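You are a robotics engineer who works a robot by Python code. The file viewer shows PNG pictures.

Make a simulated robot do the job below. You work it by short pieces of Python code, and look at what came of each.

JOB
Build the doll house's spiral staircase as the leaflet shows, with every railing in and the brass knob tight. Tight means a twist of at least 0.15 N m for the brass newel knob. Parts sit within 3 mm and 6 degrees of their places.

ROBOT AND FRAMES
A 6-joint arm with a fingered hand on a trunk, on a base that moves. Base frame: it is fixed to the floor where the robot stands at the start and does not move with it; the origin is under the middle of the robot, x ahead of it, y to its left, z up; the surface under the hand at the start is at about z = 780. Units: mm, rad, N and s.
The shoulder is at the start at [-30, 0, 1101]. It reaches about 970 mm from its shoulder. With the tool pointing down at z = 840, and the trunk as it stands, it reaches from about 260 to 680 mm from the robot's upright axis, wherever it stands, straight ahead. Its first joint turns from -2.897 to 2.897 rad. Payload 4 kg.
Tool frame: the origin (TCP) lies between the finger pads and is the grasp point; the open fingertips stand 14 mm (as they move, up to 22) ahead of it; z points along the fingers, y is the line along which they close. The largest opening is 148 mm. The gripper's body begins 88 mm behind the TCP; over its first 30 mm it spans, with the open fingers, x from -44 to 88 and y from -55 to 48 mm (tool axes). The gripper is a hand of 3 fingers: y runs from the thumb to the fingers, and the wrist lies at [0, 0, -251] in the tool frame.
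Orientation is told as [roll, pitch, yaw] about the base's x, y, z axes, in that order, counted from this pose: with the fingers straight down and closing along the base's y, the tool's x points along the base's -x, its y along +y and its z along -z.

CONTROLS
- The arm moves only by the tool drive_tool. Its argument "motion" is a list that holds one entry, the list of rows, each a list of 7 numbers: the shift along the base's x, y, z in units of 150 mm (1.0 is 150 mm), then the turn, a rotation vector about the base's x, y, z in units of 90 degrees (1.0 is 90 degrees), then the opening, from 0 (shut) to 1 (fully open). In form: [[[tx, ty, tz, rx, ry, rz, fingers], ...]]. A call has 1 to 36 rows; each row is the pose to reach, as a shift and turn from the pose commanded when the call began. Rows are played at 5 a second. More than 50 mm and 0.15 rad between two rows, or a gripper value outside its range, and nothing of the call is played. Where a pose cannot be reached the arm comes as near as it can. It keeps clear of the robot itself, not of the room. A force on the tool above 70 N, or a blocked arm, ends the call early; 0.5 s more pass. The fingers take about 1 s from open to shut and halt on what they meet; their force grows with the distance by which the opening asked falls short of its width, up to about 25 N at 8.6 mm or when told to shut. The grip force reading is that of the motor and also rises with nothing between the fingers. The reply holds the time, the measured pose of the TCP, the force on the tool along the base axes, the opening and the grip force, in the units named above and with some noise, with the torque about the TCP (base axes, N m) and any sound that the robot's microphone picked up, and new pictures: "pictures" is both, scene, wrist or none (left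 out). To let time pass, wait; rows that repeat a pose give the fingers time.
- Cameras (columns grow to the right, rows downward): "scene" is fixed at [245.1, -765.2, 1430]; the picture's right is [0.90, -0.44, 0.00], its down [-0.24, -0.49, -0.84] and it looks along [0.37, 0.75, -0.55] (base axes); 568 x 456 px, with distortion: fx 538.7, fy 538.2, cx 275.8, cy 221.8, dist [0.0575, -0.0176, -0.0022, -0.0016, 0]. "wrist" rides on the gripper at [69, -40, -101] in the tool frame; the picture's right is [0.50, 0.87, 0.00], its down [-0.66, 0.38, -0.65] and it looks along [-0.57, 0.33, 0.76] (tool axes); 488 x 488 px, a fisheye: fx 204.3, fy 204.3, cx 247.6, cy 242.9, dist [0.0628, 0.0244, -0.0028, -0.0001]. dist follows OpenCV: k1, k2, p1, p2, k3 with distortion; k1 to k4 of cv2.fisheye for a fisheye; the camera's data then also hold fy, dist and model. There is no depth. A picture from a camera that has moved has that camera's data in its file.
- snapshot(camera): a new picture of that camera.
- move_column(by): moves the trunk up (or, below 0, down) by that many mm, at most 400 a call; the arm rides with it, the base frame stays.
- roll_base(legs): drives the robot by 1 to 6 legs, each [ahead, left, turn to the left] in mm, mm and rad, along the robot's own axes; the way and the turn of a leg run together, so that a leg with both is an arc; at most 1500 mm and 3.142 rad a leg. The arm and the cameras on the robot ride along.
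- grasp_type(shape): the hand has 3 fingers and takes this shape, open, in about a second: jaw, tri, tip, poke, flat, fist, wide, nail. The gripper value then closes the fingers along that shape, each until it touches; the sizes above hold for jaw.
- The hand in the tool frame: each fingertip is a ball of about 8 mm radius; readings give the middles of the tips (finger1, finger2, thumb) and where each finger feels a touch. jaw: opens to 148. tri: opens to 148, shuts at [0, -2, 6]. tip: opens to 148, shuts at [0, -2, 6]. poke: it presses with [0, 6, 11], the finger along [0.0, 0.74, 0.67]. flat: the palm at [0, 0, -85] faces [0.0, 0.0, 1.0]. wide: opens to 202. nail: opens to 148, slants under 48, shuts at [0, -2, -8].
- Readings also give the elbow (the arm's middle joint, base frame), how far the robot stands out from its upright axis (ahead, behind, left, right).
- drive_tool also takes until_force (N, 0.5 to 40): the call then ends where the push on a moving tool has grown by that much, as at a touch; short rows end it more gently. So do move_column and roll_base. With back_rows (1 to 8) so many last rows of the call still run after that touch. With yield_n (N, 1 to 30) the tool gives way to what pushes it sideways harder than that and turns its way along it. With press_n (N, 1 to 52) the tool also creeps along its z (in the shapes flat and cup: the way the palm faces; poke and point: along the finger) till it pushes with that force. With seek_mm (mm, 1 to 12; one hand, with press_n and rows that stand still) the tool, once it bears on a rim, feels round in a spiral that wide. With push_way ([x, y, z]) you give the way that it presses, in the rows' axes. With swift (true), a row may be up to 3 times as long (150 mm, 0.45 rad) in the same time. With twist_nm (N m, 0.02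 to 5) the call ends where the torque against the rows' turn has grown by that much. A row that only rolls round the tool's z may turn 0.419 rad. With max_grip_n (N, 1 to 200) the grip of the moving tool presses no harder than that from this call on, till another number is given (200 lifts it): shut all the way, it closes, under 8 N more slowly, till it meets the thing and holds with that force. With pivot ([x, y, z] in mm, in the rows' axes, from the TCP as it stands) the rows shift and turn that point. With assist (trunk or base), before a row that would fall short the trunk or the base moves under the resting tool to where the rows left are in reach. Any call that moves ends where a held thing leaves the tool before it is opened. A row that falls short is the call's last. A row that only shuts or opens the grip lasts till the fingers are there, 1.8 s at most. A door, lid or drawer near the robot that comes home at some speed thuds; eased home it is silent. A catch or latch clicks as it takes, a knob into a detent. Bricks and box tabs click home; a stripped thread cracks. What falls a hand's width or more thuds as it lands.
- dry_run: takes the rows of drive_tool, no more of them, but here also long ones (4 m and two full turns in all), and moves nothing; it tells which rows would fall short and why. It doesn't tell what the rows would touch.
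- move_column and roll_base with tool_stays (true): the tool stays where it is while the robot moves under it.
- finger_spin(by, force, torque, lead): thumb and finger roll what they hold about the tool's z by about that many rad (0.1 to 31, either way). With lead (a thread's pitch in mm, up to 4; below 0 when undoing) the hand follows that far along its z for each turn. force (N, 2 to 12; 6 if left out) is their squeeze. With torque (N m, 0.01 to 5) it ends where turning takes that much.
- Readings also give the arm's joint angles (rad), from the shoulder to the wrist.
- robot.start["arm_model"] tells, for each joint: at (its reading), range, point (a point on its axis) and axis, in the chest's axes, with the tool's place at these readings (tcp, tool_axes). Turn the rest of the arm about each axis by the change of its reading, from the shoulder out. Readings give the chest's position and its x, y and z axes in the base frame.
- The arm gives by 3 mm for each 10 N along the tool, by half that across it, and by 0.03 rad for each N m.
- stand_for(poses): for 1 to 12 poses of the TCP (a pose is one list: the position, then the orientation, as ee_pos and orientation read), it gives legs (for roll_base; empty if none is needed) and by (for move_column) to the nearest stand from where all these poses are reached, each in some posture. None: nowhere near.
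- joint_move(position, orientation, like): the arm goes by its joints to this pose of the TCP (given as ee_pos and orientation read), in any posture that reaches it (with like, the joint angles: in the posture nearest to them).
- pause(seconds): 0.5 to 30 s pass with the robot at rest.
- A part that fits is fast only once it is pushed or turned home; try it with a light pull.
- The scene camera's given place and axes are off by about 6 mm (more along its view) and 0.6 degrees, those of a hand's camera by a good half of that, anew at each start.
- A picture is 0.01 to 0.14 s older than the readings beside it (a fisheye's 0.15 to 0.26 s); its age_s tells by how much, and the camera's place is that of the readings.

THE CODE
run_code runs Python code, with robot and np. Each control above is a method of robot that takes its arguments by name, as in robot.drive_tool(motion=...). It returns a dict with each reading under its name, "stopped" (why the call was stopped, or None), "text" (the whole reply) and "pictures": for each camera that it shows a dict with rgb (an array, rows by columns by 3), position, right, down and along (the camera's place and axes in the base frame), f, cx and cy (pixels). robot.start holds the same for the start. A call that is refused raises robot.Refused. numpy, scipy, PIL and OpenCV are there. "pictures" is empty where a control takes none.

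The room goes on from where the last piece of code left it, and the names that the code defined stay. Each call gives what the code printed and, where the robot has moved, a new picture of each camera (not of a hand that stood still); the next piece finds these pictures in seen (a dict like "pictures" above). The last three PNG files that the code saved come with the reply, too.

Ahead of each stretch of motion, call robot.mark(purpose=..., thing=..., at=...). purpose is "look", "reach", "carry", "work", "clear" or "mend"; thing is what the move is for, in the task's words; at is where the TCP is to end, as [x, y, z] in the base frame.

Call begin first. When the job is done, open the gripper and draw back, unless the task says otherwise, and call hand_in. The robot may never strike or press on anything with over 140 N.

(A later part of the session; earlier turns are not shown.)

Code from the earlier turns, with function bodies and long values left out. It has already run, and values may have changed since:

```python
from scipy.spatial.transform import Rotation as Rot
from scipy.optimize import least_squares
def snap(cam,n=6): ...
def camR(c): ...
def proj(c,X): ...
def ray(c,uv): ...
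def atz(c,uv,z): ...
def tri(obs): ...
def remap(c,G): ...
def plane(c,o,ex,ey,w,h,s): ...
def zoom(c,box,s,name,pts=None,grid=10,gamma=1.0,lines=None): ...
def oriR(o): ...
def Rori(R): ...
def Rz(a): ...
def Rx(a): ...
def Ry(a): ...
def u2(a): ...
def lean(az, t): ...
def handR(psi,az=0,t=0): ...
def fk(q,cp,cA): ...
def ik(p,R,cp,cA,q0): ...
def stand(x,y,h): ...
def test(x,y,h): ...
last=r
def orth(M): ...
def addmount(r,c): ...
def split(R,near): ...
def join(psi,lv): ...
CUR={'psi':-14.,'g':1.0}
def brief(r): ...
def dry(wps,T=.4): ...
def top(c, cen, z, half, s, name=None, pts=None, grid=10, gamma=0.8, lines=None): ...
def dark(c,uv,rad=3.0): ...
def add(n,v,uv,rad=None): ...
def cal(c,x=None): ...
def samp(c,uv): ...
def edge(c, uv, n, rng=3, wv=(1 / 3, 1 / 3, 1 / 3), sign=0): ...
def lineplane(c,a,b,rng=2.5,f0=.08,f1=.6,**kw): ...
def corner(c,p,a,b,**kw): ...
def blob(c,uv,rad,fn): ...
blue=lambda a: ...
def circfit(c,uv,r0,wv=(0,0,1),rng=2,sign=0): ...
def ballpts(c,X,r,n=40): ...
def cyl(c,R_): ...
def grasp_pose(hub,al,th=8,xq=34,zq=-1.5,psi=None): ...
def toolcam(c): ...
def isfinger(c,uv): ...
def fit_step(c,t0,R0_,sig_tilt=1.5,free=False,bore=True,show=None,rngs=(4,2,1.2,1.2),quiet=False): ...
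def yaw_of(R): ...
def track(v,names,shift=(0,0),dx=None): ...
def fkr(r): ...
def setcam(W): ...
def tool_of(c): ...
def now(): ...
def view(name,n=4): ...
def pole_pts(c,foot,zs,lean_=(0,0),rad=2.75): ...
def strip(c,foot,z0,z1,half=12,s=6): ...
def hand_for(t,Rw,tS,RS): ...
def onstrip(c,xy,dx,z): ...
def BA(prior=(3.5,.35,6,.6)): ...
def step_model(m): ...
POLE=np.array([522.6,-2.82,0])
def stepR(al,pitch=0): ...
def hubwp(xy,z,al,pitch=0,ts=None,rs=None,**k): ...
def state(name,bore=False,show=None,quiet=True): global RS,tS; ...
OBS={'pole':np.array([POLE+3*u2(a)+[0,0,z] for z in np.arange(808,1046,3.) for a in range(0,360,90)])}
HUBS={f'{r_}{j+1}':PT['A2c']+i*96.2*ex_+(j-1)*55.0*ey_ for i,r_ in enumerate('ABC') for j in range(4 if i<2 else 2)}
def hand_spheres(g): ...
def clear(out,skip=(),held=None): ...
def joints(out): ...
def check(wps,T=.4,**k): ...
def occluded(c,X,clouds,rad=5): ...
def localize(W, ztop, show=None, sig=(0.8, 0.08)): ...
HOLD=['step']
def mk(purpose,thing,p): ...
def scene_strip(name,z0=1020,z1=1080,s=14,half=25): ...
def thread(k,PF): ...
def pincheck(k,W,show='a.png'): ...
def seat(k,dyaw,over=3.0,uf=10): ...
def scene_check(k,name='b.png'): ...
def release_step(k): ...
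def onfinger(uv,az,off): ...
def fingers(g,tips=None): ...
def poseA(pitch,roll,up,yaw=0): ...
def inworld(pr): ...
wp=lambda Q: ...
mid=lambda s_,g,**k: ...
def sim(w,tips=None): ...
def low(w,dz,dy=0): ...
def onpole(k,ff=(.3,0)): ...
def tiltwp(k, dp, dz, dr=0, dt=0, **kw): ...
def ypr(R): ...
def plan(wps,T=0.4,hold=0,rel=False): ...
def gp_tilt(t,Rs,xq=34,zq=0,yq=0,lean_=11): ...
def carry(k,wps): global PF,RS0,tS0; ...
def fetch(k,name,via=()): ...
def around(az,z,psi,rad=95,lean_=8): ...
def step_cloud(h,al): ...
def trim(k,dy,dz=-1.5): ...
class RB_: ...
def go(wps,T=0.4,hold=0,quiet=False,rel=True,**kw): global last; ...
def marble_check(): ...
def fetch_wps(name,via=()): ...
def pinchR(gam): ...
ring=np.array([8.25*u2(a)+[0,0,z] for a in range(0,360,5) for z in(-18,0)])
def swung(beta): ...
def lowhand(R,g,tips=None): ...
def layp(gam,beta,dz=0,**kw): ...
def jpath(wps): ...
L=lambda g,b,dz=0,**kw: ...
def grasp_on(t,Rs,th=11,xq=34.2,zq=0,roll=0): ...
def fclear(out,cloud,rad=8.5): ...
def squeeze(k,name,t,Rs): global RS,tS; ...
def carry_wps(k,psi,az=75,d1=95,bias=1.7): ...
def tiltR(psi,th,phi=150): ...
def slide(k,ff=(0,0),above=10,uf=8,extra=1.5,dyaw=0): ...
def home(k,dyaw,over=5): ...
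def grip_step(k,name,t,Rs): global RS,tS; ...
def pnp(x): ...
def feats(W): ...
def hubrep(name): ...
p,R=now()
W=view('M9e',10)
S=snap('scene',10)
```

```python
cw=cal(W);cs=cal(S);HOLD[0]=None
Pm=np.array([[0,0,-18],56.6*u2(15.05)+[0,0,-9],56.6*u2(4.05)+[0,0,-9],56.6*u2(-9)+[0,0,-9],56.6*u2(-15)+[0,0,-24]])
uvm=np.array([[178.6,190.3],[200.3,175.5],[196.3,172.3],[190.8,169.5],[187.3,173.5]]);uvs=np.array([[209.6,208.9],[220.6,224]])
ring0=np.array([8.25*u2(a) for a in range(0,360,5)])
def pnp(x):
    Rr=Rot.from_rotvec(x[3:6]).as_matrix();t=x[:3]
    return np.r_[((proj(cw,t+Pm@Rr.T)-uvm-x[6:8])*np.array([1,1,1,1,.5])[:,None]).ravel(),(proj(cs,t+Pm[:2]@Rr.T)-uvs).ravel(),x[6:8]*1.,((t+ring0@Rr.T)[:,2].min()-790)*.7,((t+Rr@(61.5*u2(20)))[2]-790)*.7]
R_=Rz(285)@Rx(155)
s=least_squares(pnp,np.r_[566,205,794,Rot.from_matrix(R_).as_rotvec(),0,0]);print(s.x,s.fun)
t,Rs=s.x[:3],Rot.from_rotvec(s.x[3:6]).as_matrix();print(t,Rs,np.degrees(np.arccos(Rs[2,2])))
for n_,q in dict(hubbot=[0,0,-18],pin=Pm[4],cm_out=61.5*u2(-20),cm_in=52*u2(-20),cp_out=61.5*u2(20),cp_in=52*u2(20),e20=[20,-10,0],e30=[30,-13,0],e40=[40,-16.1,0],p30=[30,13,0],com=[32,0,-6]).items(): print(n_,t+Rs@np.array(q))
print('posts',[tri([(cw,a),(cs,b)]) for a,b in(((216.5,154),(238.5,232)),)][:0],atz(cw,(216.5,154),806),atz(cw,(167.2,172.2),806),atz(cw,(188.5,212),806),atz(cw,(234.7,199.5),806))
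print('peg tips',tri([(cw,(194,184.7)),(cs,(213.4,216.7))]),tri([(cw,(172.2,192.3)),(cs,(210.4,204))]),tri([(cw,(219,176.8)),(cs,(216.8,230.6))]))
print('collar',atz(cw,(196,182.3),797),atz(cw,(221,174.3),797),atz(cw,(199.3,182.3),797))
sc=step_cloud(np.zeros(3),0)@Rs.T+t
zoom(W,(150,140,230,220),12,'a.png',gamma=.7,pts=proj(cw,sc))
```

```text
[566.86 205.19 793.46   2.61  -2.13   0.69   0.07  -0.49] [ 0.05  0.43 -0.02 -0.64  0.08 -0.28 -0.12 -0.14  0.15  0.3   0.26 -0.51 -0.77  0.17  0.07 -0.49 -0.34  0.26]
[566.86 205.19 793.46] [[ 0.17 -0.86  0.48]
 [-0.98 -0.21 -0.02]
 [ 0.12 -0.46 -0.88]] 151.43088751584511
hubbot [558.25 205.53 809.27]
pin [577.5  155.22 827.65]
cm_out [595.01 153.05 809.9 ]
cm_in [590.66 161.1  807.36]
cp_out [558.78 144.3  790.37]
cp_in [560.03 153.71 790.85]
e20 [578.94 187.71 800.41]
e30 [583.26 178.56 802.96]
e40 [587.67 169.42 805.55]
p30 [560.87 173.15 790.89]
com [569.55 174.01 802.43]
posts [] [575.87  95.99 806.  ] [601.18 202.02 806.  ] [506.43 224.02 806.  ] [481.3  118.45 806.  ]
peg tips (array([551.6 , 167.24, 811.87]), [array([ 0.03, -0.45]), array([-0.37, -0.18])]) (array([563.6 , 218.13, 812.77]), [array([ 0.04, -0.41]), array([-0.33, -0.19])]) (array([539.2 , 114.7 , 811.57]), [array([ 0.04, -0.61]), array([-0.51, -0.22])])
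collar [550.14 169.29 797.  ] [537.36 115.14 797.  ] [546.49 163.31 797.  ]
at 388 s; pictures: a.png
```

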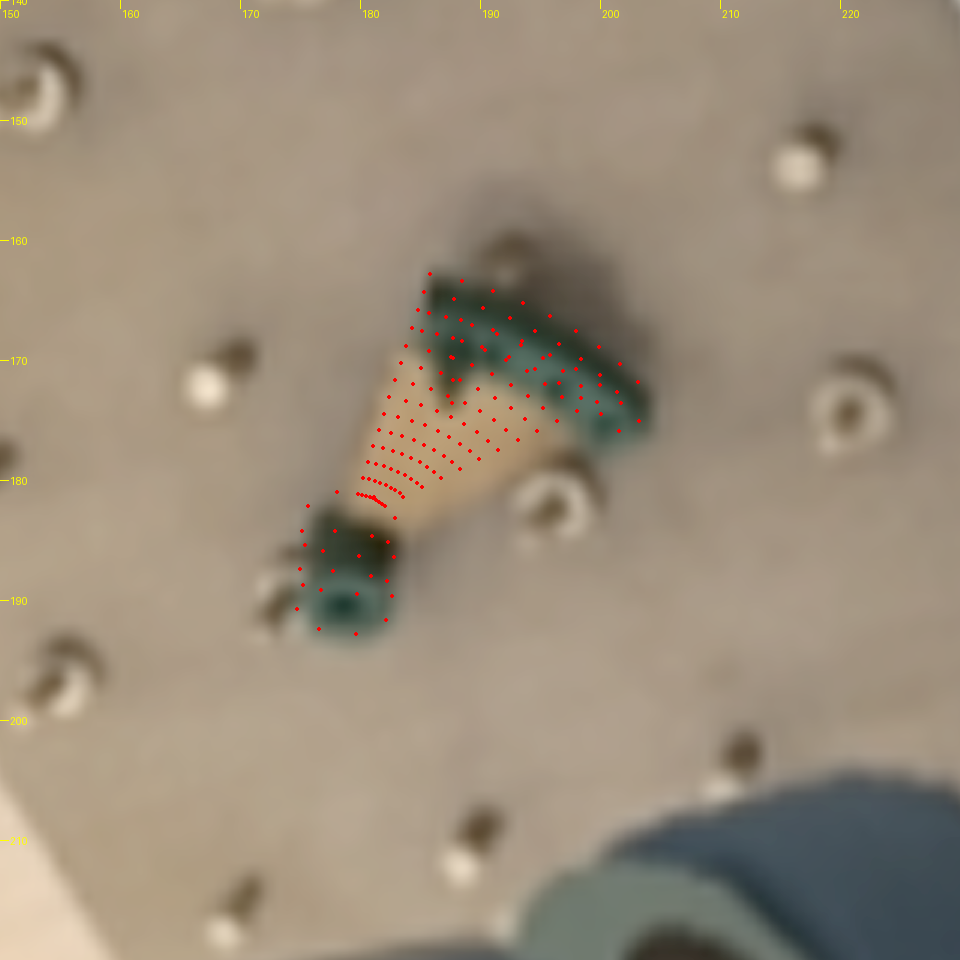

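```python
tU,RU=t.copy(),Rs.copy()
pegs=[]
for n_,h in HUBS.items():
    c0=h[:2]+[-1.3,-.3];pegs+=[np.r_[c0+2.2*u2(a)[:2],z] for a in range(0,360,60) for z in np.arange(797,813,3.)]+[np.r_[c0+7*u2(a)[:2],z] for a in range(0,360,20) for z in(792,797)]
    c1=h[:2]+[-59.2,3.6];pegs+=[np.r_[c1+3.5*u2(a)[:2],z] for a in range(0,360,45) for z in np.arange(791,807,3.)]
OBS['pegs']=np.array(pegs);print(HUBS['B3'][:2]+[-59.2,3.6],HUBS['B2'][:2]+[-59.2,3.6])
RW=handR(-150,0,12);GW=74
def tipwp(x,y,z,R_=None,g=GW,**kw):
    R_=RW if R_ is None else R_;return dict(p=np.array([x,y,z])-R_@((g/2+8)*u2(30)+[0,0,6]),R=R_,psi=-150,g=g,**kw)
p,R=now();CUR['g']=15/148
wps=[dict(p=p+[8,45,4],g=30,v=110),dict(p=np.array([566,140,985.]),R=handR(-185,0,8),psi=-185,g=GW,v=150,w=.55),tipwp(603,169,880,v=150,w=.55),tipwp(603,169,835,v=80)]
check(wps)
w2=wps+[tipwp(603,169,801.5),tipwp(586,169,801.5),tipwp(580,169,803.5),tipwp(576,169,809),tipwp(571,169,813),tipwp(567,169,815.5)]
rows,out=plan(w2,.1);print(fclear(out,OBS['pegs'],9.5).min(0),fclear(out[:-3],sc,8)[-8:])
# level hand, thumb below, wrist toward azimuth az
for az in(45,60,75,90,105,120,135):
    Rl=handR(az+90-360,az,88);R1=handR(-90,0,0)
    ww=[dict(p=np.array([559,182,812.]),R=R1,psi=-90),dict(p=np.array([559,182,900.])),dict(p=np.array([560,130,1000.]),R=handR(.5*(-90+az-270),az+20,45),psi=.5*(-90+az-270)),dict(p=POLE+24*u2(az+78)+[0,0,1075],R=Rl,psi=az-270)]
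    Q,o=jpath(wps+ww);Q2,o2=jpath(wps+ww+[dict(p=POLE+24*u2(az+78)+[0,0,1000])]);print(az,Q[-1].round(2),Q2[-1].round(2),'J6min %.2f'%np.abs(Q[:,5]).min())
```

```text
[601.13 202.43] [588.58 149.08]
rows 22 {} J5 -0.04..0.09 J6min 0.92 J7 1.19..2.46 J4min 1.62 err 0.0 maxdq 0.10
[ 7.2 10.7 15.7  5.7] [[132.7 150.8 137.4 162.2]
 [115.4 136.  125.4 146. ]
 [ 98.5 121.  114.2 129.8]
 [ 82.3 105.7 104.1 113.6]
 [ 67.2  90.4  91.9  97.6]
 [ 53.7  75.4  79.2  81.7]
 [ 41.   63.4  64.8  66.3]
 [ 30.3  52.9  51.   51. ]]
45 [-0.39  0.86  0.    1.26 -0.88  2.24  2.55  0.  ] [-0.38  0.99  0.    1.22 -0.83  2.17  2.64  0.  ] J6min 0.57
60 [-0.46  0.75  0.    1.5  -1.    2.06  2.57  0.  ] [-0.45  0.89  0.    1.47 -0.96  1.99  2.67  0.  ] J6min 0.57
75 [-0.52  0.64  0.    1.75 -1.14  1.9   2.63  0.  ] [-0.51  0.8   0.    1.72 -1.11  1.84  2.74  0.  ] J6min 0.57
90 [-0.57  0.54  0.    1.99 -1.31  1.76  2.7   0.  ] [-0.56  0.72  0.    1.95 -1.3   1.71  2.84  0.  ] J6min 0.57
105 [-0.59  0.45  0.    2.21 -1.52  1.64  2.8   0.  ] [-0.57  0.65  0.    2.18 -1.52  1.63  2.96  0.  ] J6min 0.57
120 [-0.55  0.37  0.    2.42 -1.79  1.57  2.91  0.  ] [-0.54  0.61  0.    2.39 -1.81  1.61  3.1   0.  ] J6min 0.57
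135 [-0.45  0.3   0.    2.6  -2.16  1.54  3.02  0.  ] [-0.43  0.59  0.    2.56 -2.17  1.67  3.22  0.  ] J6min 0.44
at 388 s; pictures: none, as the robot has not moved
```

```python
mk('mend','tenth step of the staircase',wps[-1]['p'])
go(wps,hold=2,rel=False,max_grip_n=200)
W=view('M9f',6);p,R=now();uv=proj(cal(W),sc);lo=uv.min(0)-35;hi=uv.max(0)+35
zoom(W,(lo[0],lo[1],hi[0],hi[1]),1000/(hi-lo).max(),'a.png',gamma=.7,pts=proj(cal(W),tU+Pm@RU.T))
zoom(W,(lo[0],lo[1],hi[0],hi[1]),1000/(hi-lo).max(),'b.png',gamma=.7,pts=np.r_[uv,proj(cal(W),OBS['pegs'])])
```

```text
t:392.9 | force:[-0.4, -0.2, -0.4] | torque:[0.0, 0.01, 0.02] | grip_width:72.6 | gripper_force:0.1 | fingertips:[[38.6, 22.2, 5.7], [-37.8, 21.9, 5.5], [0.4, -44.9, 5.9]] | joint angles:[-0.363, 0.667, 0.0, 1.623, -0.044, 0.92, 1.194] {'mean force': [0.26, -0.75, -0.02], "joints allow a turn about the tool's z of": [1.745, -4.189]}
  at [560.32 169.73 849.45] psi -149.8 miss [ 0.09  0.73 -0.78] fk-cmd [ 0.09  0.73 -0.78] rows 24
at 393 s; pictures: scene, wrist, a.png, b.png
```

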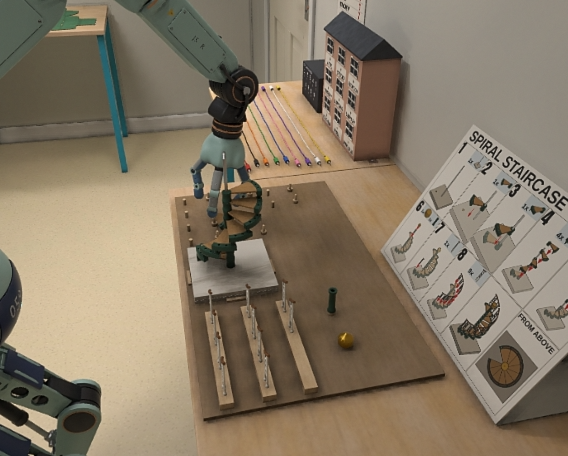

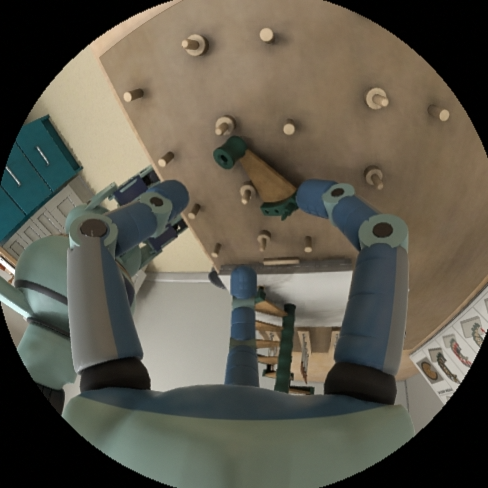

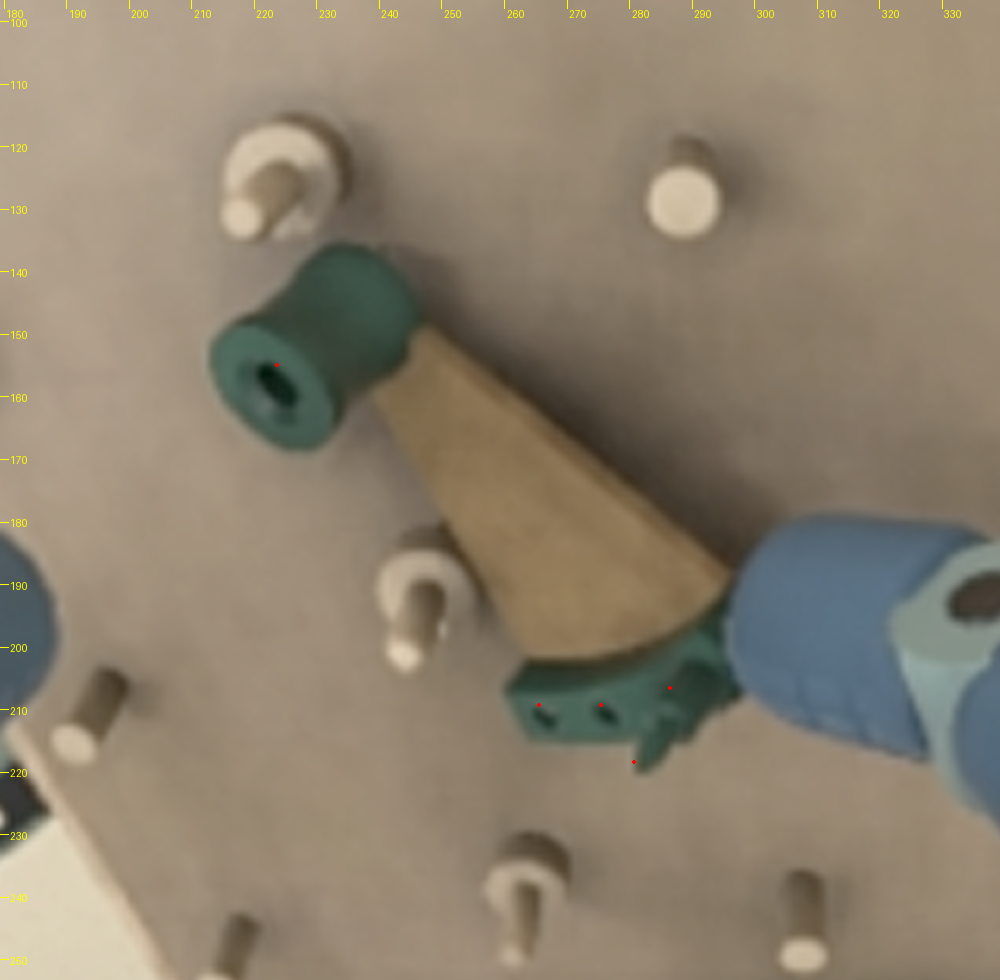

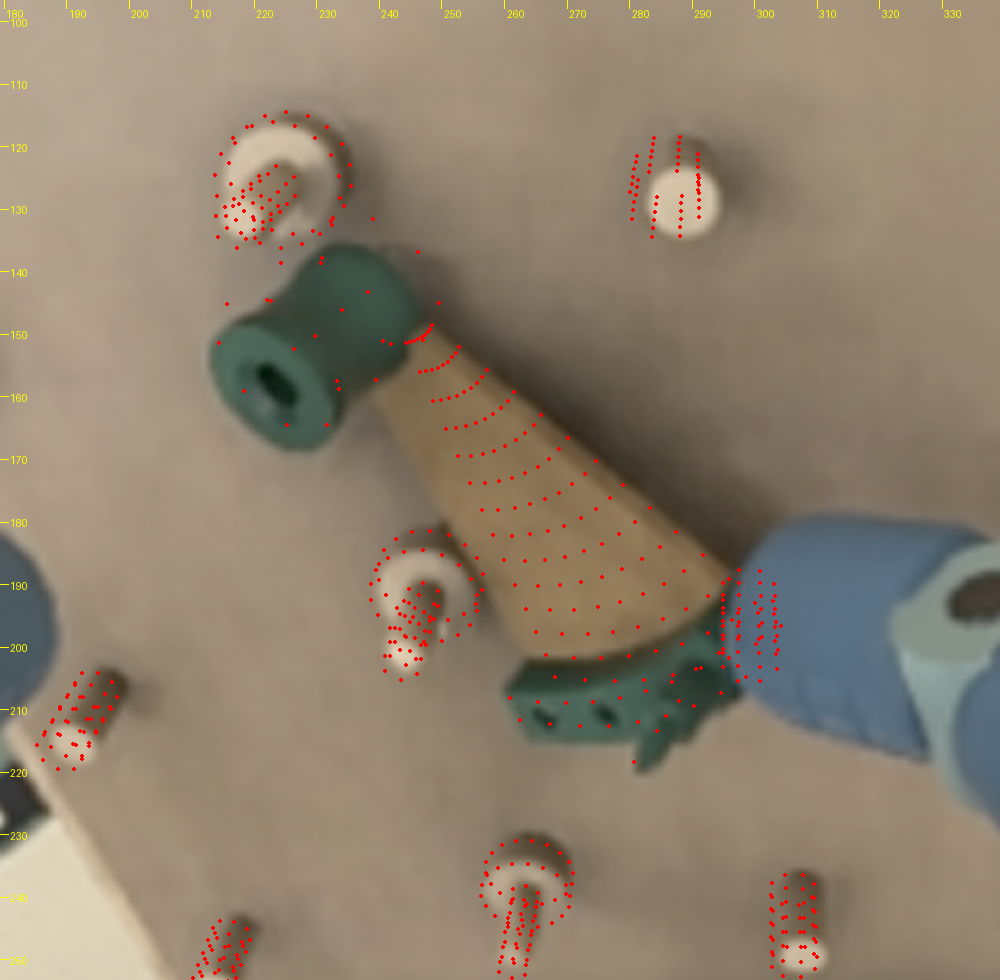

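```python
wps=[tipwp(601.5,168.5,812,v=70),tipwp(600,168.5,802.6,v=25),tipwp(589,168.5,802.3,v=22),tipwp(580.5,168.5,804,v=20),tipwp(576.5,168.5,808.5,v=20)]
mk('mend','tenth step of the staircase',wps[-1]['p'])
go(wps,T=.2,hold=2,rel=False,until_force=5)
W=view('M9g',4);zoom(W,(170,130,350,290),5.5,'a.png',gamma=.7);p,R=now();print(p+R@np.array(last['fingertips'][0]))
```

```text
t:396.1 | force:[0.7, 0.5, -0.6] | torque:[0.01, 0.04, -0.02] | grip_width:72.9 | gripper_force:0.0 | fingertips:[[38.6, 22.2, 5.7], [-37.8, 21.9, 5.5], [0.4, -44.9, 5.9]] | joint angles:[-0.365, 0.67, 0.0, 1.728, -0.047, 0.812, 1.201] {'mean force': [-0.14, -0.21, -0.2], "joints allow a turn about the tool's z of": [1.745, -4.189]}
  at [533.82 169.39 822.68] psi -149.7 miss [ 0.09  0.89 -1.04] fk-cmd [ 0.09  0.89 -1.04] rows 13
[576.16 169.61 807.76]
at 396 s; pictures: scene, wrist, a.png
```

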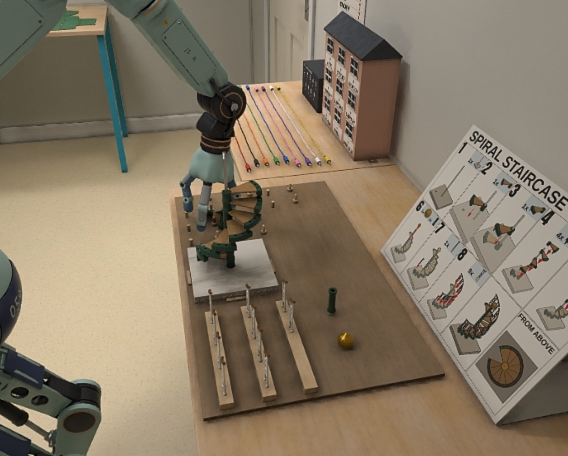

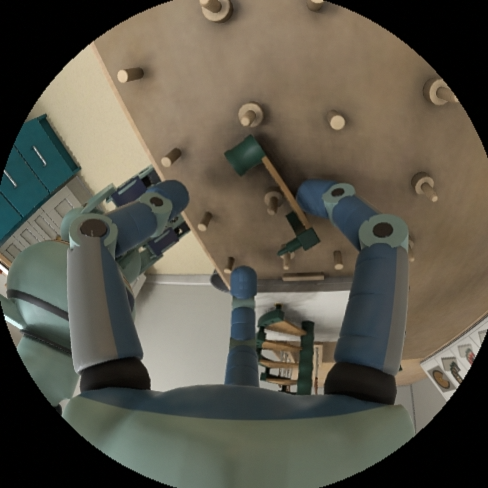

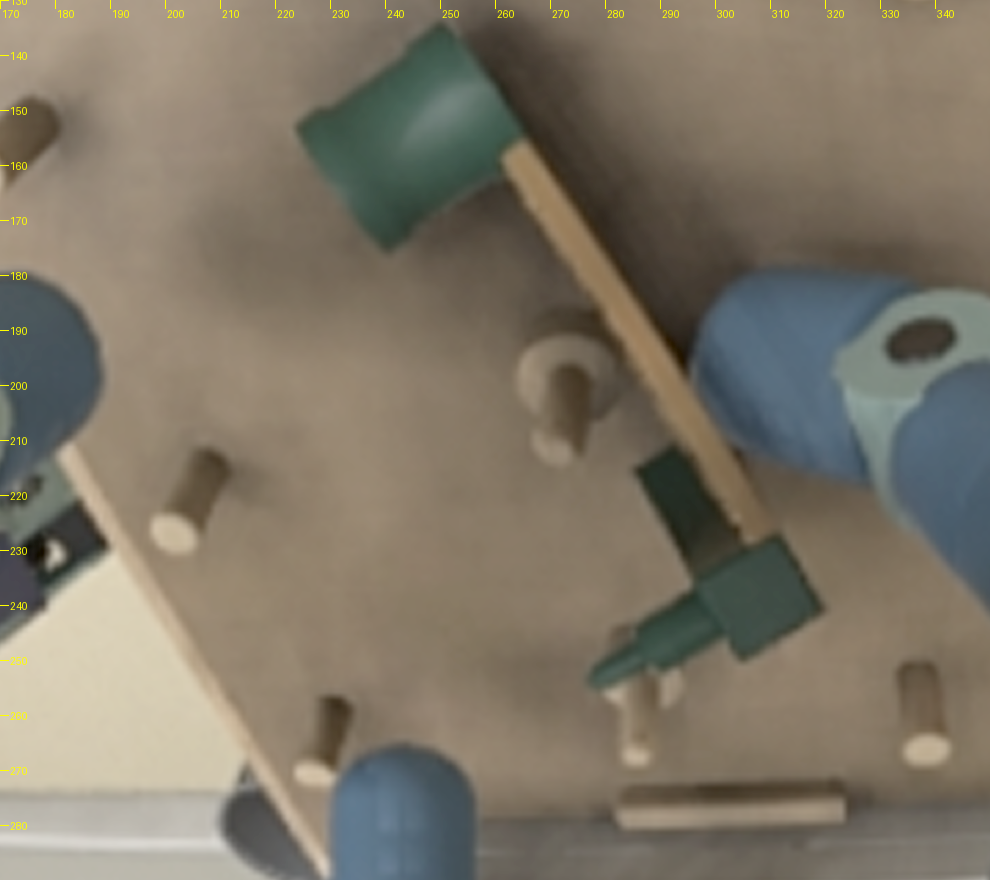

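```python
wps=[tipwp(571.5,168.5,812.5,v=14),tipwp(567,168.5,814.5,v=12)]
go(wps,T=.2,hold=2,rel=False,until_force=4)
W=view('M9h',6);zoom(W,(170,130,350,290),5.5,'a.png',gamma=.7);p,R=now();print(p+R@np.array(last['fingertips'][0]))
S=snap('scene',8);zoom(S,(190,190,240,240),20,'b.png',gamma=.7)
```

```text
t:397.9 | force:[-0.4, 0.1, 0.7] | torque:[-0.01, -0.02, -0.01] | grip_width:72.9 | gripper_force:0.0 | fingertips:[[38.4, 23.3, 6.6], [-37.8, 21.9, 5.5], [0.4, -44.9, 5.9]] | joint angles:[-0.367, 0.639, 0.0, 1.766, -0.047, 0.805, 1.204] {'mean force': [0.35, -0.08, 0.31], "joints allow a turn about the tool's z of": [1.745, -4.189]}
  at [524.73 168.94 830.3 ] psi -149.8 miss [0.5  0.44 0.58] fk-cmd [0.5  0.44 0.58] rows 8
[567.25 168.07 814.43]
at 398 s; pictures: scene, wrist, a.png, b.png
```

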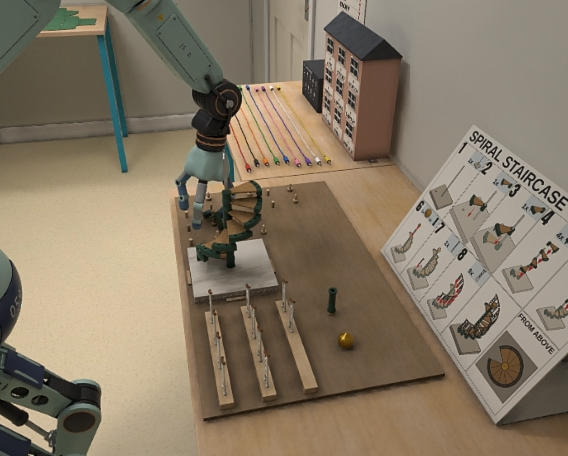

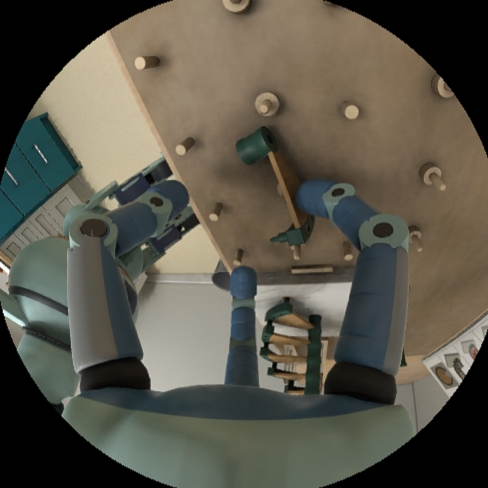

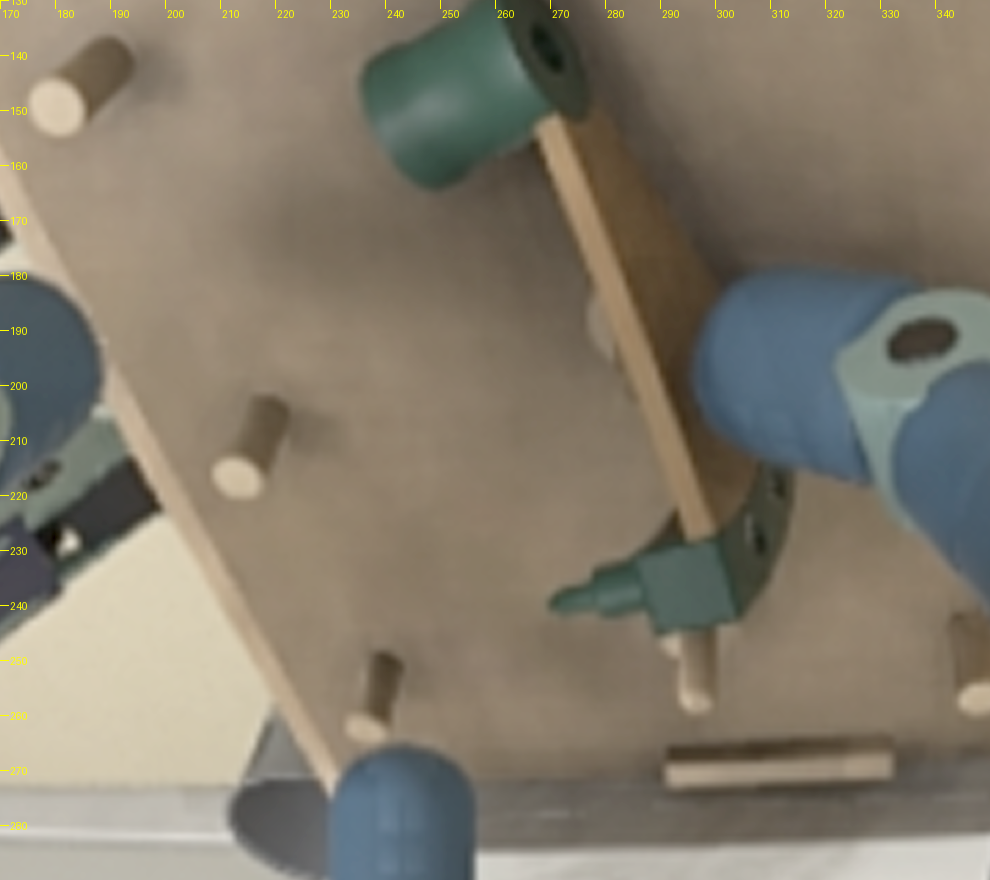

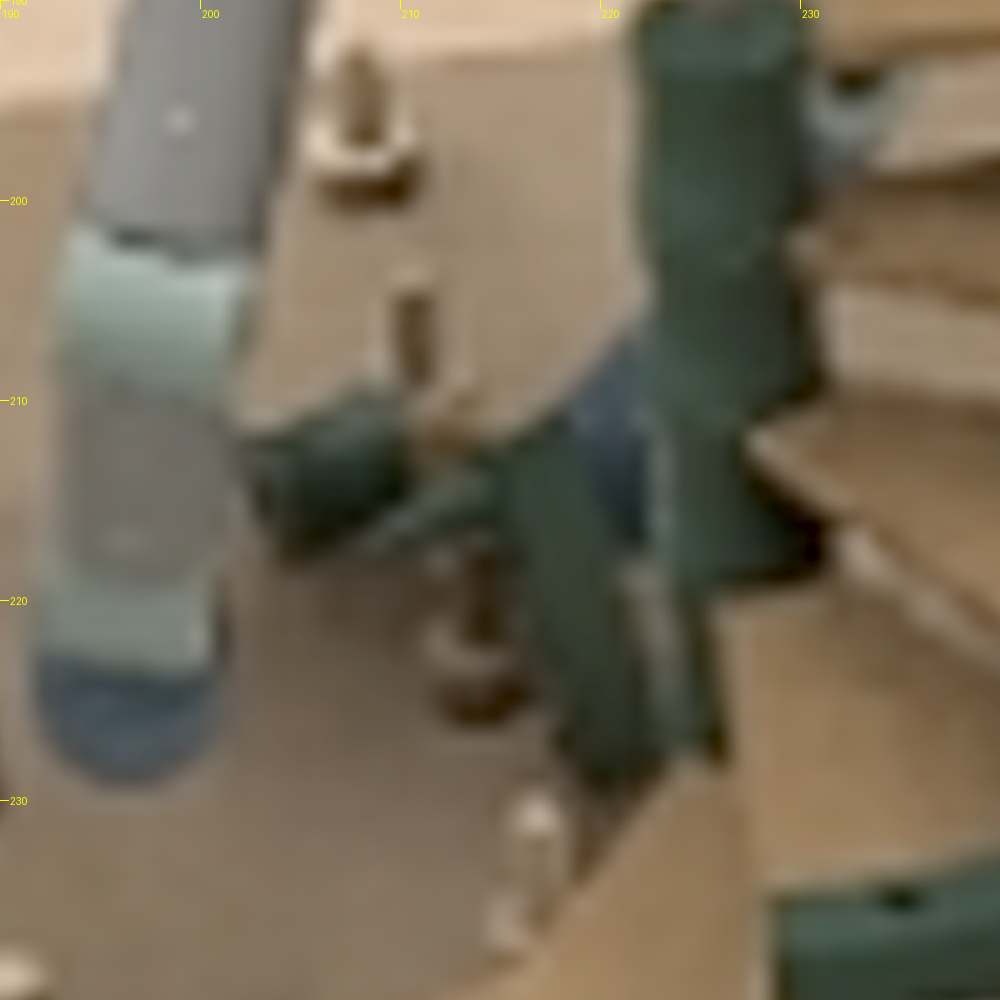

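```python
cw=cal(W)
Pm=np.array([[0,0,0],56.6*u2(-9),56.6*u2(4.05),52*u2(-20),61.5*u2(-20),61.5*u2(-20)+[0,0,-9],52*u2(-20)+[0,0,-9],56.6*u2(-15)+[0,0,-24.5]])
uvm=np.array([[269.3,138.5],[307.5,228.3],[311.5,218],[300.3,228],[304.3,242.8],[289,245.5],[285.5,231],[270,239.8]])
def pnp(x):
    Rr=Rot.from_rotvec(x[3:6]).as_matrix();t=x[:3]
    return np.r_[((proj(cw,t+Pm@Rr.T)-uvm)*np.array([1,1,1,.6,.6,.6,.6,.3])[:,None]).ravel(),((t+ring@Rr.T)[:,2].min()-790)*.7,((t+Rr@(61.5*u2(20)+[0,0,-4]))[2]-790)*.7]
R_=Ry(-60)@RU
s=least_squares(pnp,np.r_[560,204,798,Rot.from_matrix(R_).as_rotvec()]);print(s.fun)
t,Rs=s.x[:3],Rot.from_rotvec(s.x[3:6]).as_matrix();print(t,Rs)
sc=step_cloud(np.zeros(3),0)@Rs.T+t;zoom(W,(200,110,350,270),6,'a.png',gamma=.7,pts=proj(cw,sc))
hubc=np.array([8.25*u2(a)+[0,0,z] for a in range(0,360,15) for z in range(-18,1,3)])@Rs.T+t
nz=np.degrees(np.arctan2(Rs[1,2],Rs[0,2]));print('normal azimuth',nz)
for xs,ys in((24,-3),(23,-3.5),(25,-4.5)):
    c_=t+Rs@[xs,ys,-1.5];Rp=handR(nz-90,0,0);pp=c_-Rp@[0,-.8,5.5];print(xs,ys,c_,pp)
    for g in(3,20,34):
        o=[np.r_[pp,nz-90,0,0,0,g/148]];print('  g',g,'pegs',fclear(o,OBS['pegs'],9.5),'hub',fclear(o,hubc,9.5),'plate',fclear(o,sc,8))
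```

```text
[ 0.32  0.59 -0.3  -0.13 -0.1  -0.4  -0.55 -0.37 -0.16  0.18  0.8  -0.02  0.09 -0.35  0.05 -0.19  0.26  0.81]
[557.29 203.72 801.58] [[ 0.06  0.18  0.98]
 [-0.98 -0.17  0.09]
 [ 0.18 -0.97  0.17]]
normal azimuth 5.090034692620822
24 -3 [556.6  180.55 808.64] [557.39 180.62 814.14]
  g 3 pegs [[10.9  1.3  1.5 11.8]] hub [[-0.1 17.1  8.3 11.8]] plate [[-2.4 -2.3  3.3 11.8]]
  g 20 pegs [[ 6.3  5.9  6.  11.9]] hub [[ 0.3 24.8  9.2 11.9]] plate [[ 1.8  1.7 11.1 11.9]]
  g 34 pegs [[ 2.7  5.9 11.5 12. ]] hub [[ 3.6 31.3 11.3 12. ]] plate [[ 5.1  5.1 13.5 12. ]]
23 -3.5 [556.45 181.62 808.94] [557.25 181.69 814.44]
  g 3 pegs [[10.3  1.6  2.5 12.1]] hub [[-0.8 16.2  7.6 12.1]] plate [[-2.2 -2.4  3.1 12.1]]
  g 20 pegs [[ 5.6  5.5  6.8 12.2]] hub [[ 0.3 23.9  8.4 12.2]] plate [[ 1.8  1.7 10.7 12.2]]
  g 34 pegs [[ 2.   6.6 12.2 12.3]] hub [[ 3.5 30.4 10.6 12.3]] plate [[ 5.   5.2 12.8 12.3]]
25 -4.5 [556.38 179.82 810.27] [557.17 179.9  815.77]
  g 3 pegs [[12.5  0.9  1.  13.4]] hub [[ 1.1 18.2  9.8 13.4]] plate [[-2.  -2.4  3.1 13.4]]
  g 20 pegs [[ 7.8  5.9  5.8 13.5]] hub [[ 0.8 25.8 10.7 13.5]] plate [[ 2.2  1.9 11.1 13.5]]
  g 34 pegs [[ 3.9  6.9 11.4 13.6]] hub [[ 3.6 32.3 12.7 13.6]] plate [[ 5.2  5.  14.8 13.6]]
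at 398 s; pictures: a.png
```

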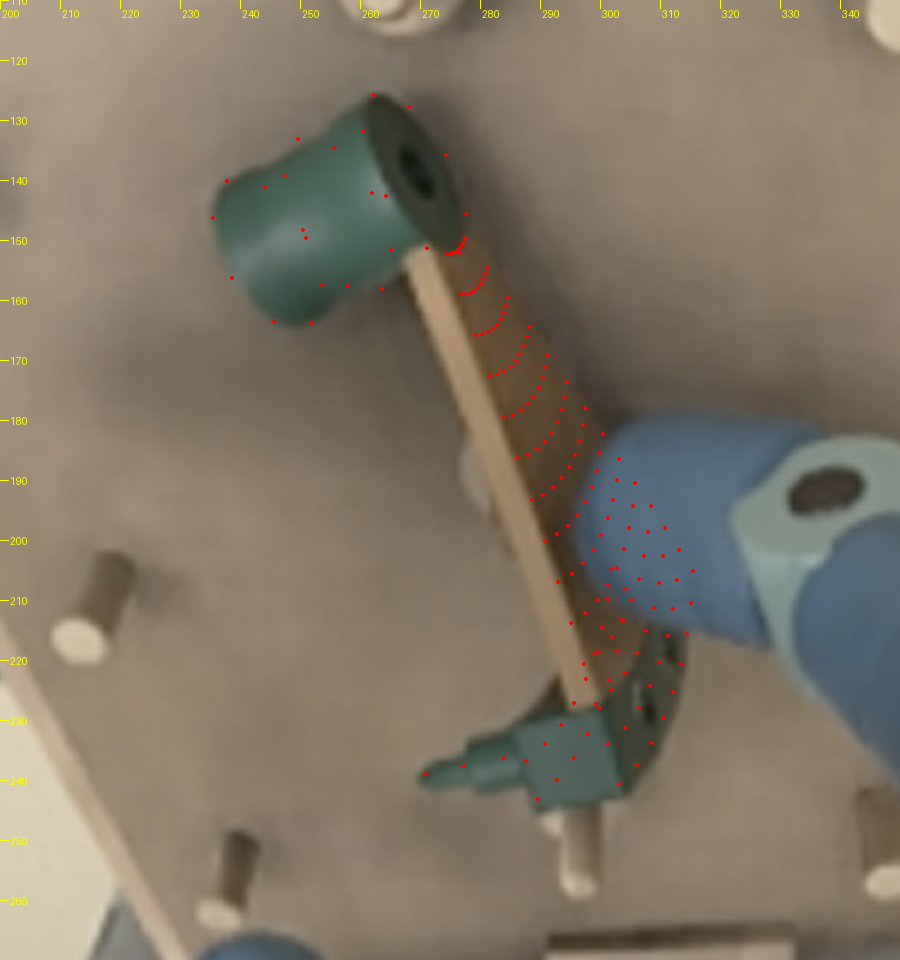

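```python
c_=t+Rs@[23.3,-2.6,-1.5];Rp=handR(nz-90,nz+180,9);pp=c_-Rp@[0,-.8,5.5];print(c_,pp)
p,R=now();ax=-Rp[:,2]
wps=[dict(p=p+[5,0,20],v=60),dict(p=np.array([545,177,856.]),R=handR(-115,0,0),psi=-115,g=56,w=.55),dict(p=pp+36*ax+[1,0,0],R=Rp,psi=-85,g=40,w=.55),dict(p=pp+[.8,0,0],g=38,v=35)]
rows,out=plan(wps,.3);print(np.c_[fclear(out,np.r_[sc,hubc],9),fclear(out,OBS['pegs'],9.3)[:,:3]]);check(wps)
```

```text
[556.63 181.17 808.12] [556.56 181.16 813.68]
[[ 3.9 32.3 37.5 22.1  9.6 27.  23.8]
 [ 9.  34.7 42.6 32.  17.8 36.7 32.8]
 [15.4 35.4 47.  39.5 25.2 41.3 39.4]
 [20.  31.8 48.  42.7 29.4 38.1 41.1]
 [24.2 28.4 48.1 45.4 33.4 35.5 42.3]
 [28.2 24.3 47.9 47.9 37.1 34.4 43.4]
 [31.9 20.3 47.3 50.3 38.5 35.  44.5]
 [35.2 17.7 46.6 52.5 38.1 36.9 44.7]
 [37.2 16.1 45.3 53.4 37.3 38.9 43.3]
 [37.4 13.1 43.1 51.4 35.5 36.6 41. ]
 [36.1 11.2 38.8 49.2 33.8 34.7 39. ]
 [34.6 10.6 34.6 46.9 32.2 33.4 37.5]
 [33.  11.3 30.5 44.8 30.6 32.6 35.6]
 [30.1 11.3 26.6 41.6 27.8 30.8 31.1]
 [24.5  8.4 23.2 35.6 22.2 26.2 26. ]
 [18.6  6.5 20.8 29.  16.1 21.4 21.1]
 [13.2  6.2 18.6 22.4 10.5 17.3 17.2]
 [ 8.6  5.9 14.2 15.7  5.8 11.7 14.5]
 [ 6.1  5.7 11.2  9.8  3.1  7.3 12.2]
 [ 5.6  5.6 10.3  7.6  2.1  5.9 10.8]]
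rows 20 {'pegs': (3.4, 19.0)} J5 -0.24..-0.04 J6min 0.29 J7 0.25..1.20 J4min 1.76 err 0.0 maxdq 0.09
at 398 s; pictures: none, as the robot has not moved
```

```python
mk('mend','tenth step of the staircase',wps[-1]['p'])
go(wps,T=.3,hold=2,rel=False,until_force=6)
W=view('M9i',6);zoom(W,(170,150,350,310),5.5,'a.png',gamma=.7,pts=proj(cal(W),sc));p,R=now();print(((p+np.array(last['fingertips'])@R.T-t)@Rs).round(1))
```

```text
t:403.1 | force:[-0.6, 0.0, 0.0] | torque:[0.02, 0.0, 0.03] | grip_width:37.0 | gripper_force:0.0 | fingertips:[[22.8, 14.1, 6.0], [-23.1, 14.5, 6.4], [0.7, -27.0, 7.0]] | joint angles:[-0.4, 0.581, 0.0, 1.972, -0.236, 0.305, 0.276] {'mean force': [-0.17, 0.3, 0.36], "joints allow a turn about the tool's z of": [2.618, -3.316]}
  at [557.2  182.26 814.63] psi -84.8 miss [-0.16  1.09  0.95] fk-cmd [-0.16  1.09  0.95] rows 22
[[ -0.1  -7.   14.2]
 [ 44.9   1.9  14.7]
 [ 21.6  -2.8 -26.9]]
at 403 s; pictures: scene, wrist, a.png
```

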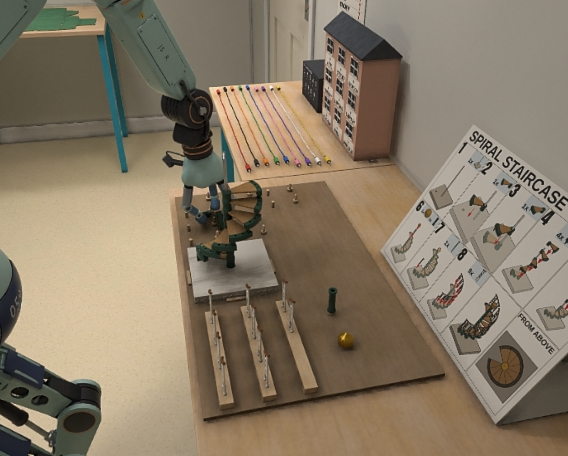

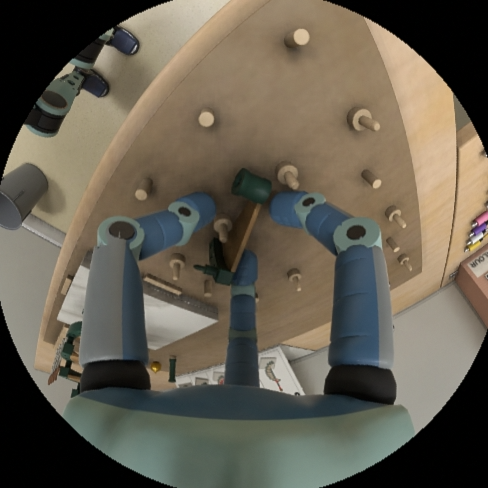

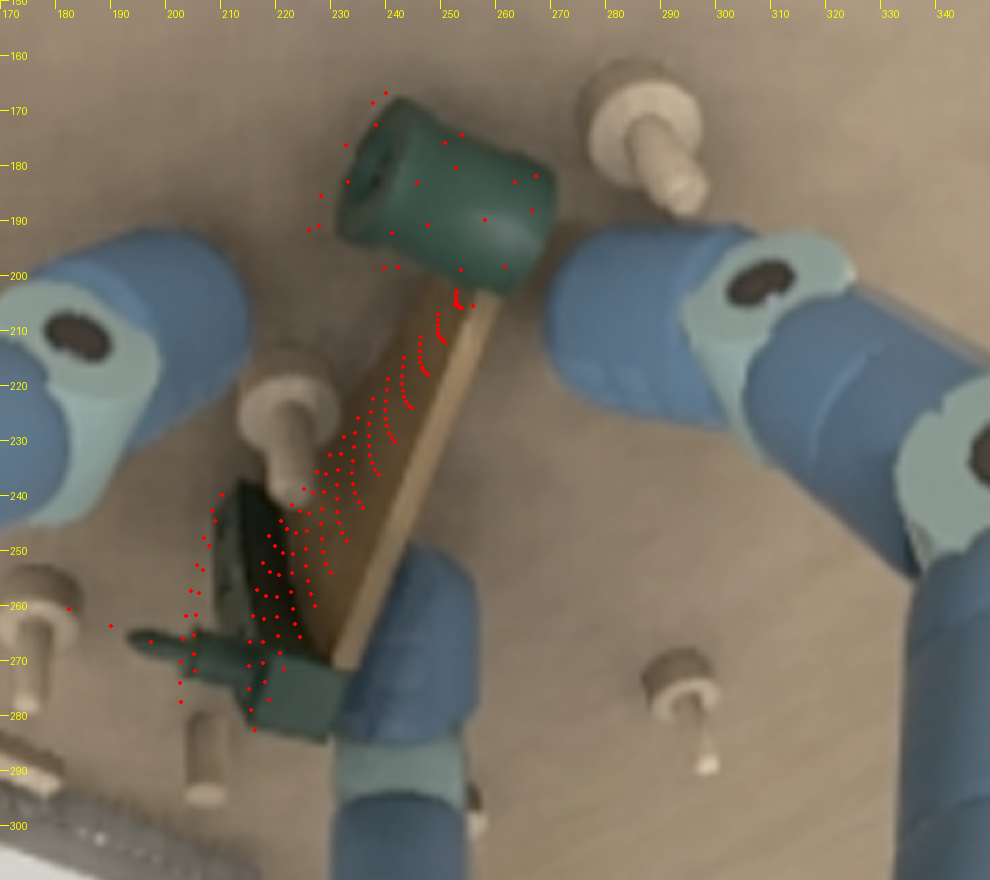

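```python
cw=cal(W)
Pm=np.array([[0,0,-18],52*u2(-20),61.5*u2(-20),61.5*u2(-20)+[0,0,-9],52*u2(-20)+[0,0,-9],56.6*u2(-15)+[0,0,-24.5],56.6*u2(4.05)+[0,0,-9],[8.2,-6.4,0]])
uvm=np.array([[238.3,181.5],[233.8,273],[229.5,285],[214.5,282.5],[218.5,269.5],[193,266],[212,255],[261.3,203.5]])
def pnp(x):
    Rr=Rot.from_rotvec(x[3:6]).as_matrix();t=x[:3]
    return np.r_[((proj(cw,t+Pm@Rr.T)-uvm)*np.array([1,.6,.6,.6,.6,.3,.6,.4])[:,None]).ravel(),((t+ring@Rr.T)[:,2].min()-790)*.7,((t+Rr@(61.5*u2(20)+[0,0,-4]))[2]-790)*.7]
s=least_squares(pnp,np.r_[t,Rot.from_matrix(Rs).as_rotvec()]);print(s.fun)
t,Rs=s.x[:3],Rot.from_rotvec(s.x[3:6]).as_matrix();print(t,Rs)
sc=step_cloud(np.zeros(3),0)@Rs.T+t;zoom(W,(170,150,350,310),5.5,'a.png',gamma=.7,pts=proj(cw,sc))
print(((p+np.array(last['fingertips'])@R.T-t)@Rs).round(1),Rs.T@R)
```

```text
[-0.2  -0.42 -0.26 -0.79 -0.8   0.05  0.4  -0.2   1.09 -0.7  -0.06 -0.07  0.13  0.68 -0.36  2.09  0.38  0.3 ]
[560.49 204.5  798.89] [[ 0.08  0.02  1.  ]
 [-0.97 -0.21  0.09]
 [ 0.21 -0.98  0.01]]
[[  1.5 -11.7   9.6]
 [ 46.4  -1.9  10.2]
 [ 21.8  -0.4 -30.8]] [[-0.98  0.03 -0.21]
 [-0.21 -0.14  0.97]
 [-0.    0.99  0.14]]
at 403 s; pictures: a.png
```

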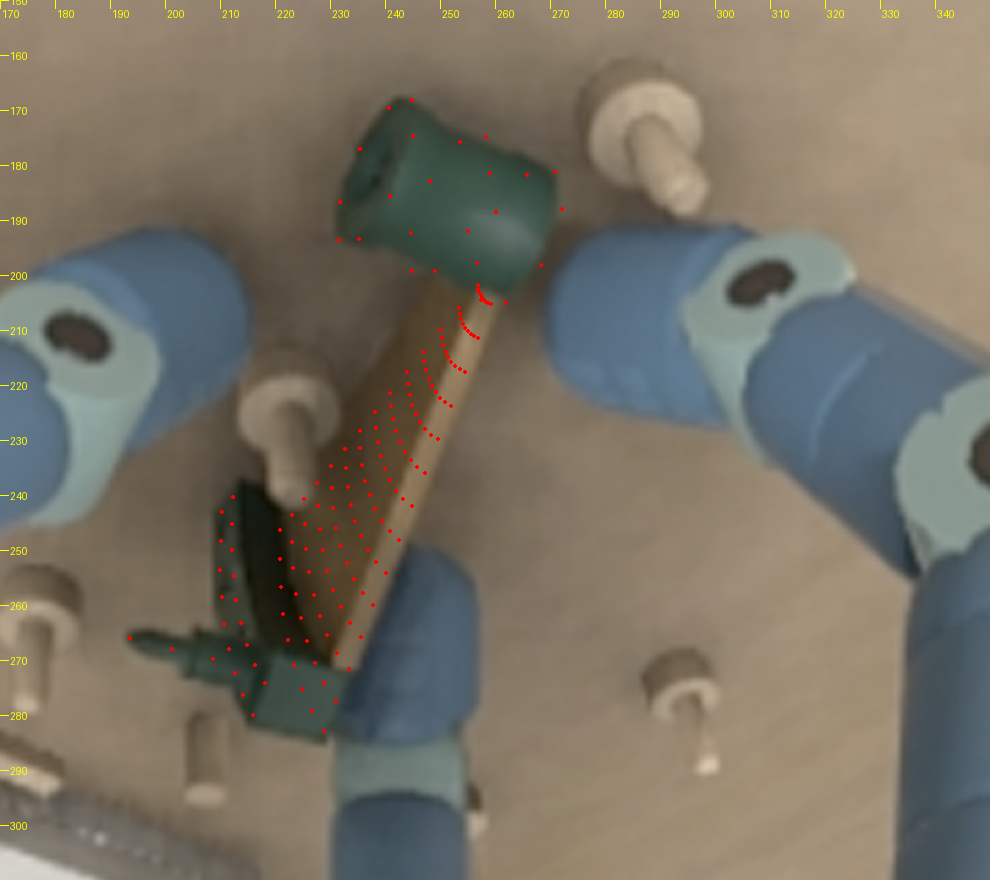

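```python
nz=np.degrees(np.arctan2(Rs[1,2],Rs[0,2]));hubc=np.array([8.25*u2(a)+[0,0,z] for a in range(0,360,15) for z in range(-18,1,3)])@Rs.T+t
c_=t+Rs@[23.6,-2,-1.5];Rp=handR(nz-90,0,0);pp=c_-Rp@[0,-.8,5.5];print(c_,pp)
wps=[dict(p=pp,R=Rp,psi=-85,g=26,t=.6),dict(g=4,t=.6)]
rows,out=plan(wps,.2);print(np.c_[fclear(out,np.r_[sc,hubc],9),fclear(out,OBS['pegs'],9.3)[:,:3]])
go(wps[:1],T=.2,hold=1,until_force=6,quiet=True)
p,R=now();print(((p+np.array(last['fingertips'])@R.T-t)@Rs).round(1))
if last['stopped'] or np.linalg.norm(p-pp)>2.2: raise RuntimeError('pose')
go([dict(g=0,t=.4)],T=.01,hold=2,max_grip_n=20)
W=view('M9j',6);p,R=now();zoom(W,(170,150,350,310),5.5,'a.png',gamma=.7,pts=proj(cal(W),sc));print(((p+np.array(last['fingertips'])@R.T-t)@Rs).round(1))
```

```text
[560.94 181.8  805.79] [561.74 181.87 811.29]
[[ 2.2  0.9 11.8  8.3  2.4  6.  10.2]
 [ 1.9  1.5 10.1  8.9  3.3  5.4  8.5]
 [ 1.9  1.7  8.8  9.4  4.3  5.   6.9]
 [ 1.2  1.1  7.9  9.   5.6  5.9  4.7]
 [-0.  -0.7  7.6  9.   6.9  8.2  2.9]
 [-2.  -2.6  4.9  9.   8.6  6.8  2.1]
 [-3.4 -3.4  3.2  8.9  9.3  6.2  2.1]]
  at [561.12 181.35 809.67] psi -84.9 miss [-0.62 -0.52 -1.61] fk-cmd [-0.75  0.36 -0.86] rows 5
[[ 10.3  -4.5   6.8]
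 [ 37.6   0.7   6.7]
 [ 23.9  -1.1 -19.1]]
t:406.8 | force:[0.8, -0.5, 0.2] | torque:[-0.04, -0.04, 0.03] | grip_width:9.9 | gripper_force:20.3 | fingertips:[[6.2, 4.1, 2.9], [-4.6, 3.6, 4.1], [0.1, -9.3, 3.7]] | joint angles:[-0.389, 0.646, 0.0, 1.822, -0.108, 0.531, 0.143] {'mean force': [0.16, 0.0, -0.01], 'touch': [None, None, [0.2, -5.4, 3.6]], "joints allow a turn about the tool's z of": [2.793, -3.142]}
  at [561.28 181.13 809.67] psi -84.8 miss [ 0.16 -0.22 -0.  ] fk-cmd [-0.59  0.14 -0.86] rows 5
[[ 18.4  -4.1   2.9]
 [ 28.7  -0.7   2.4]
 [ 24.2  -2.1 -10.5]]
at 407 s; pictures: scene, wrist, a.png
```

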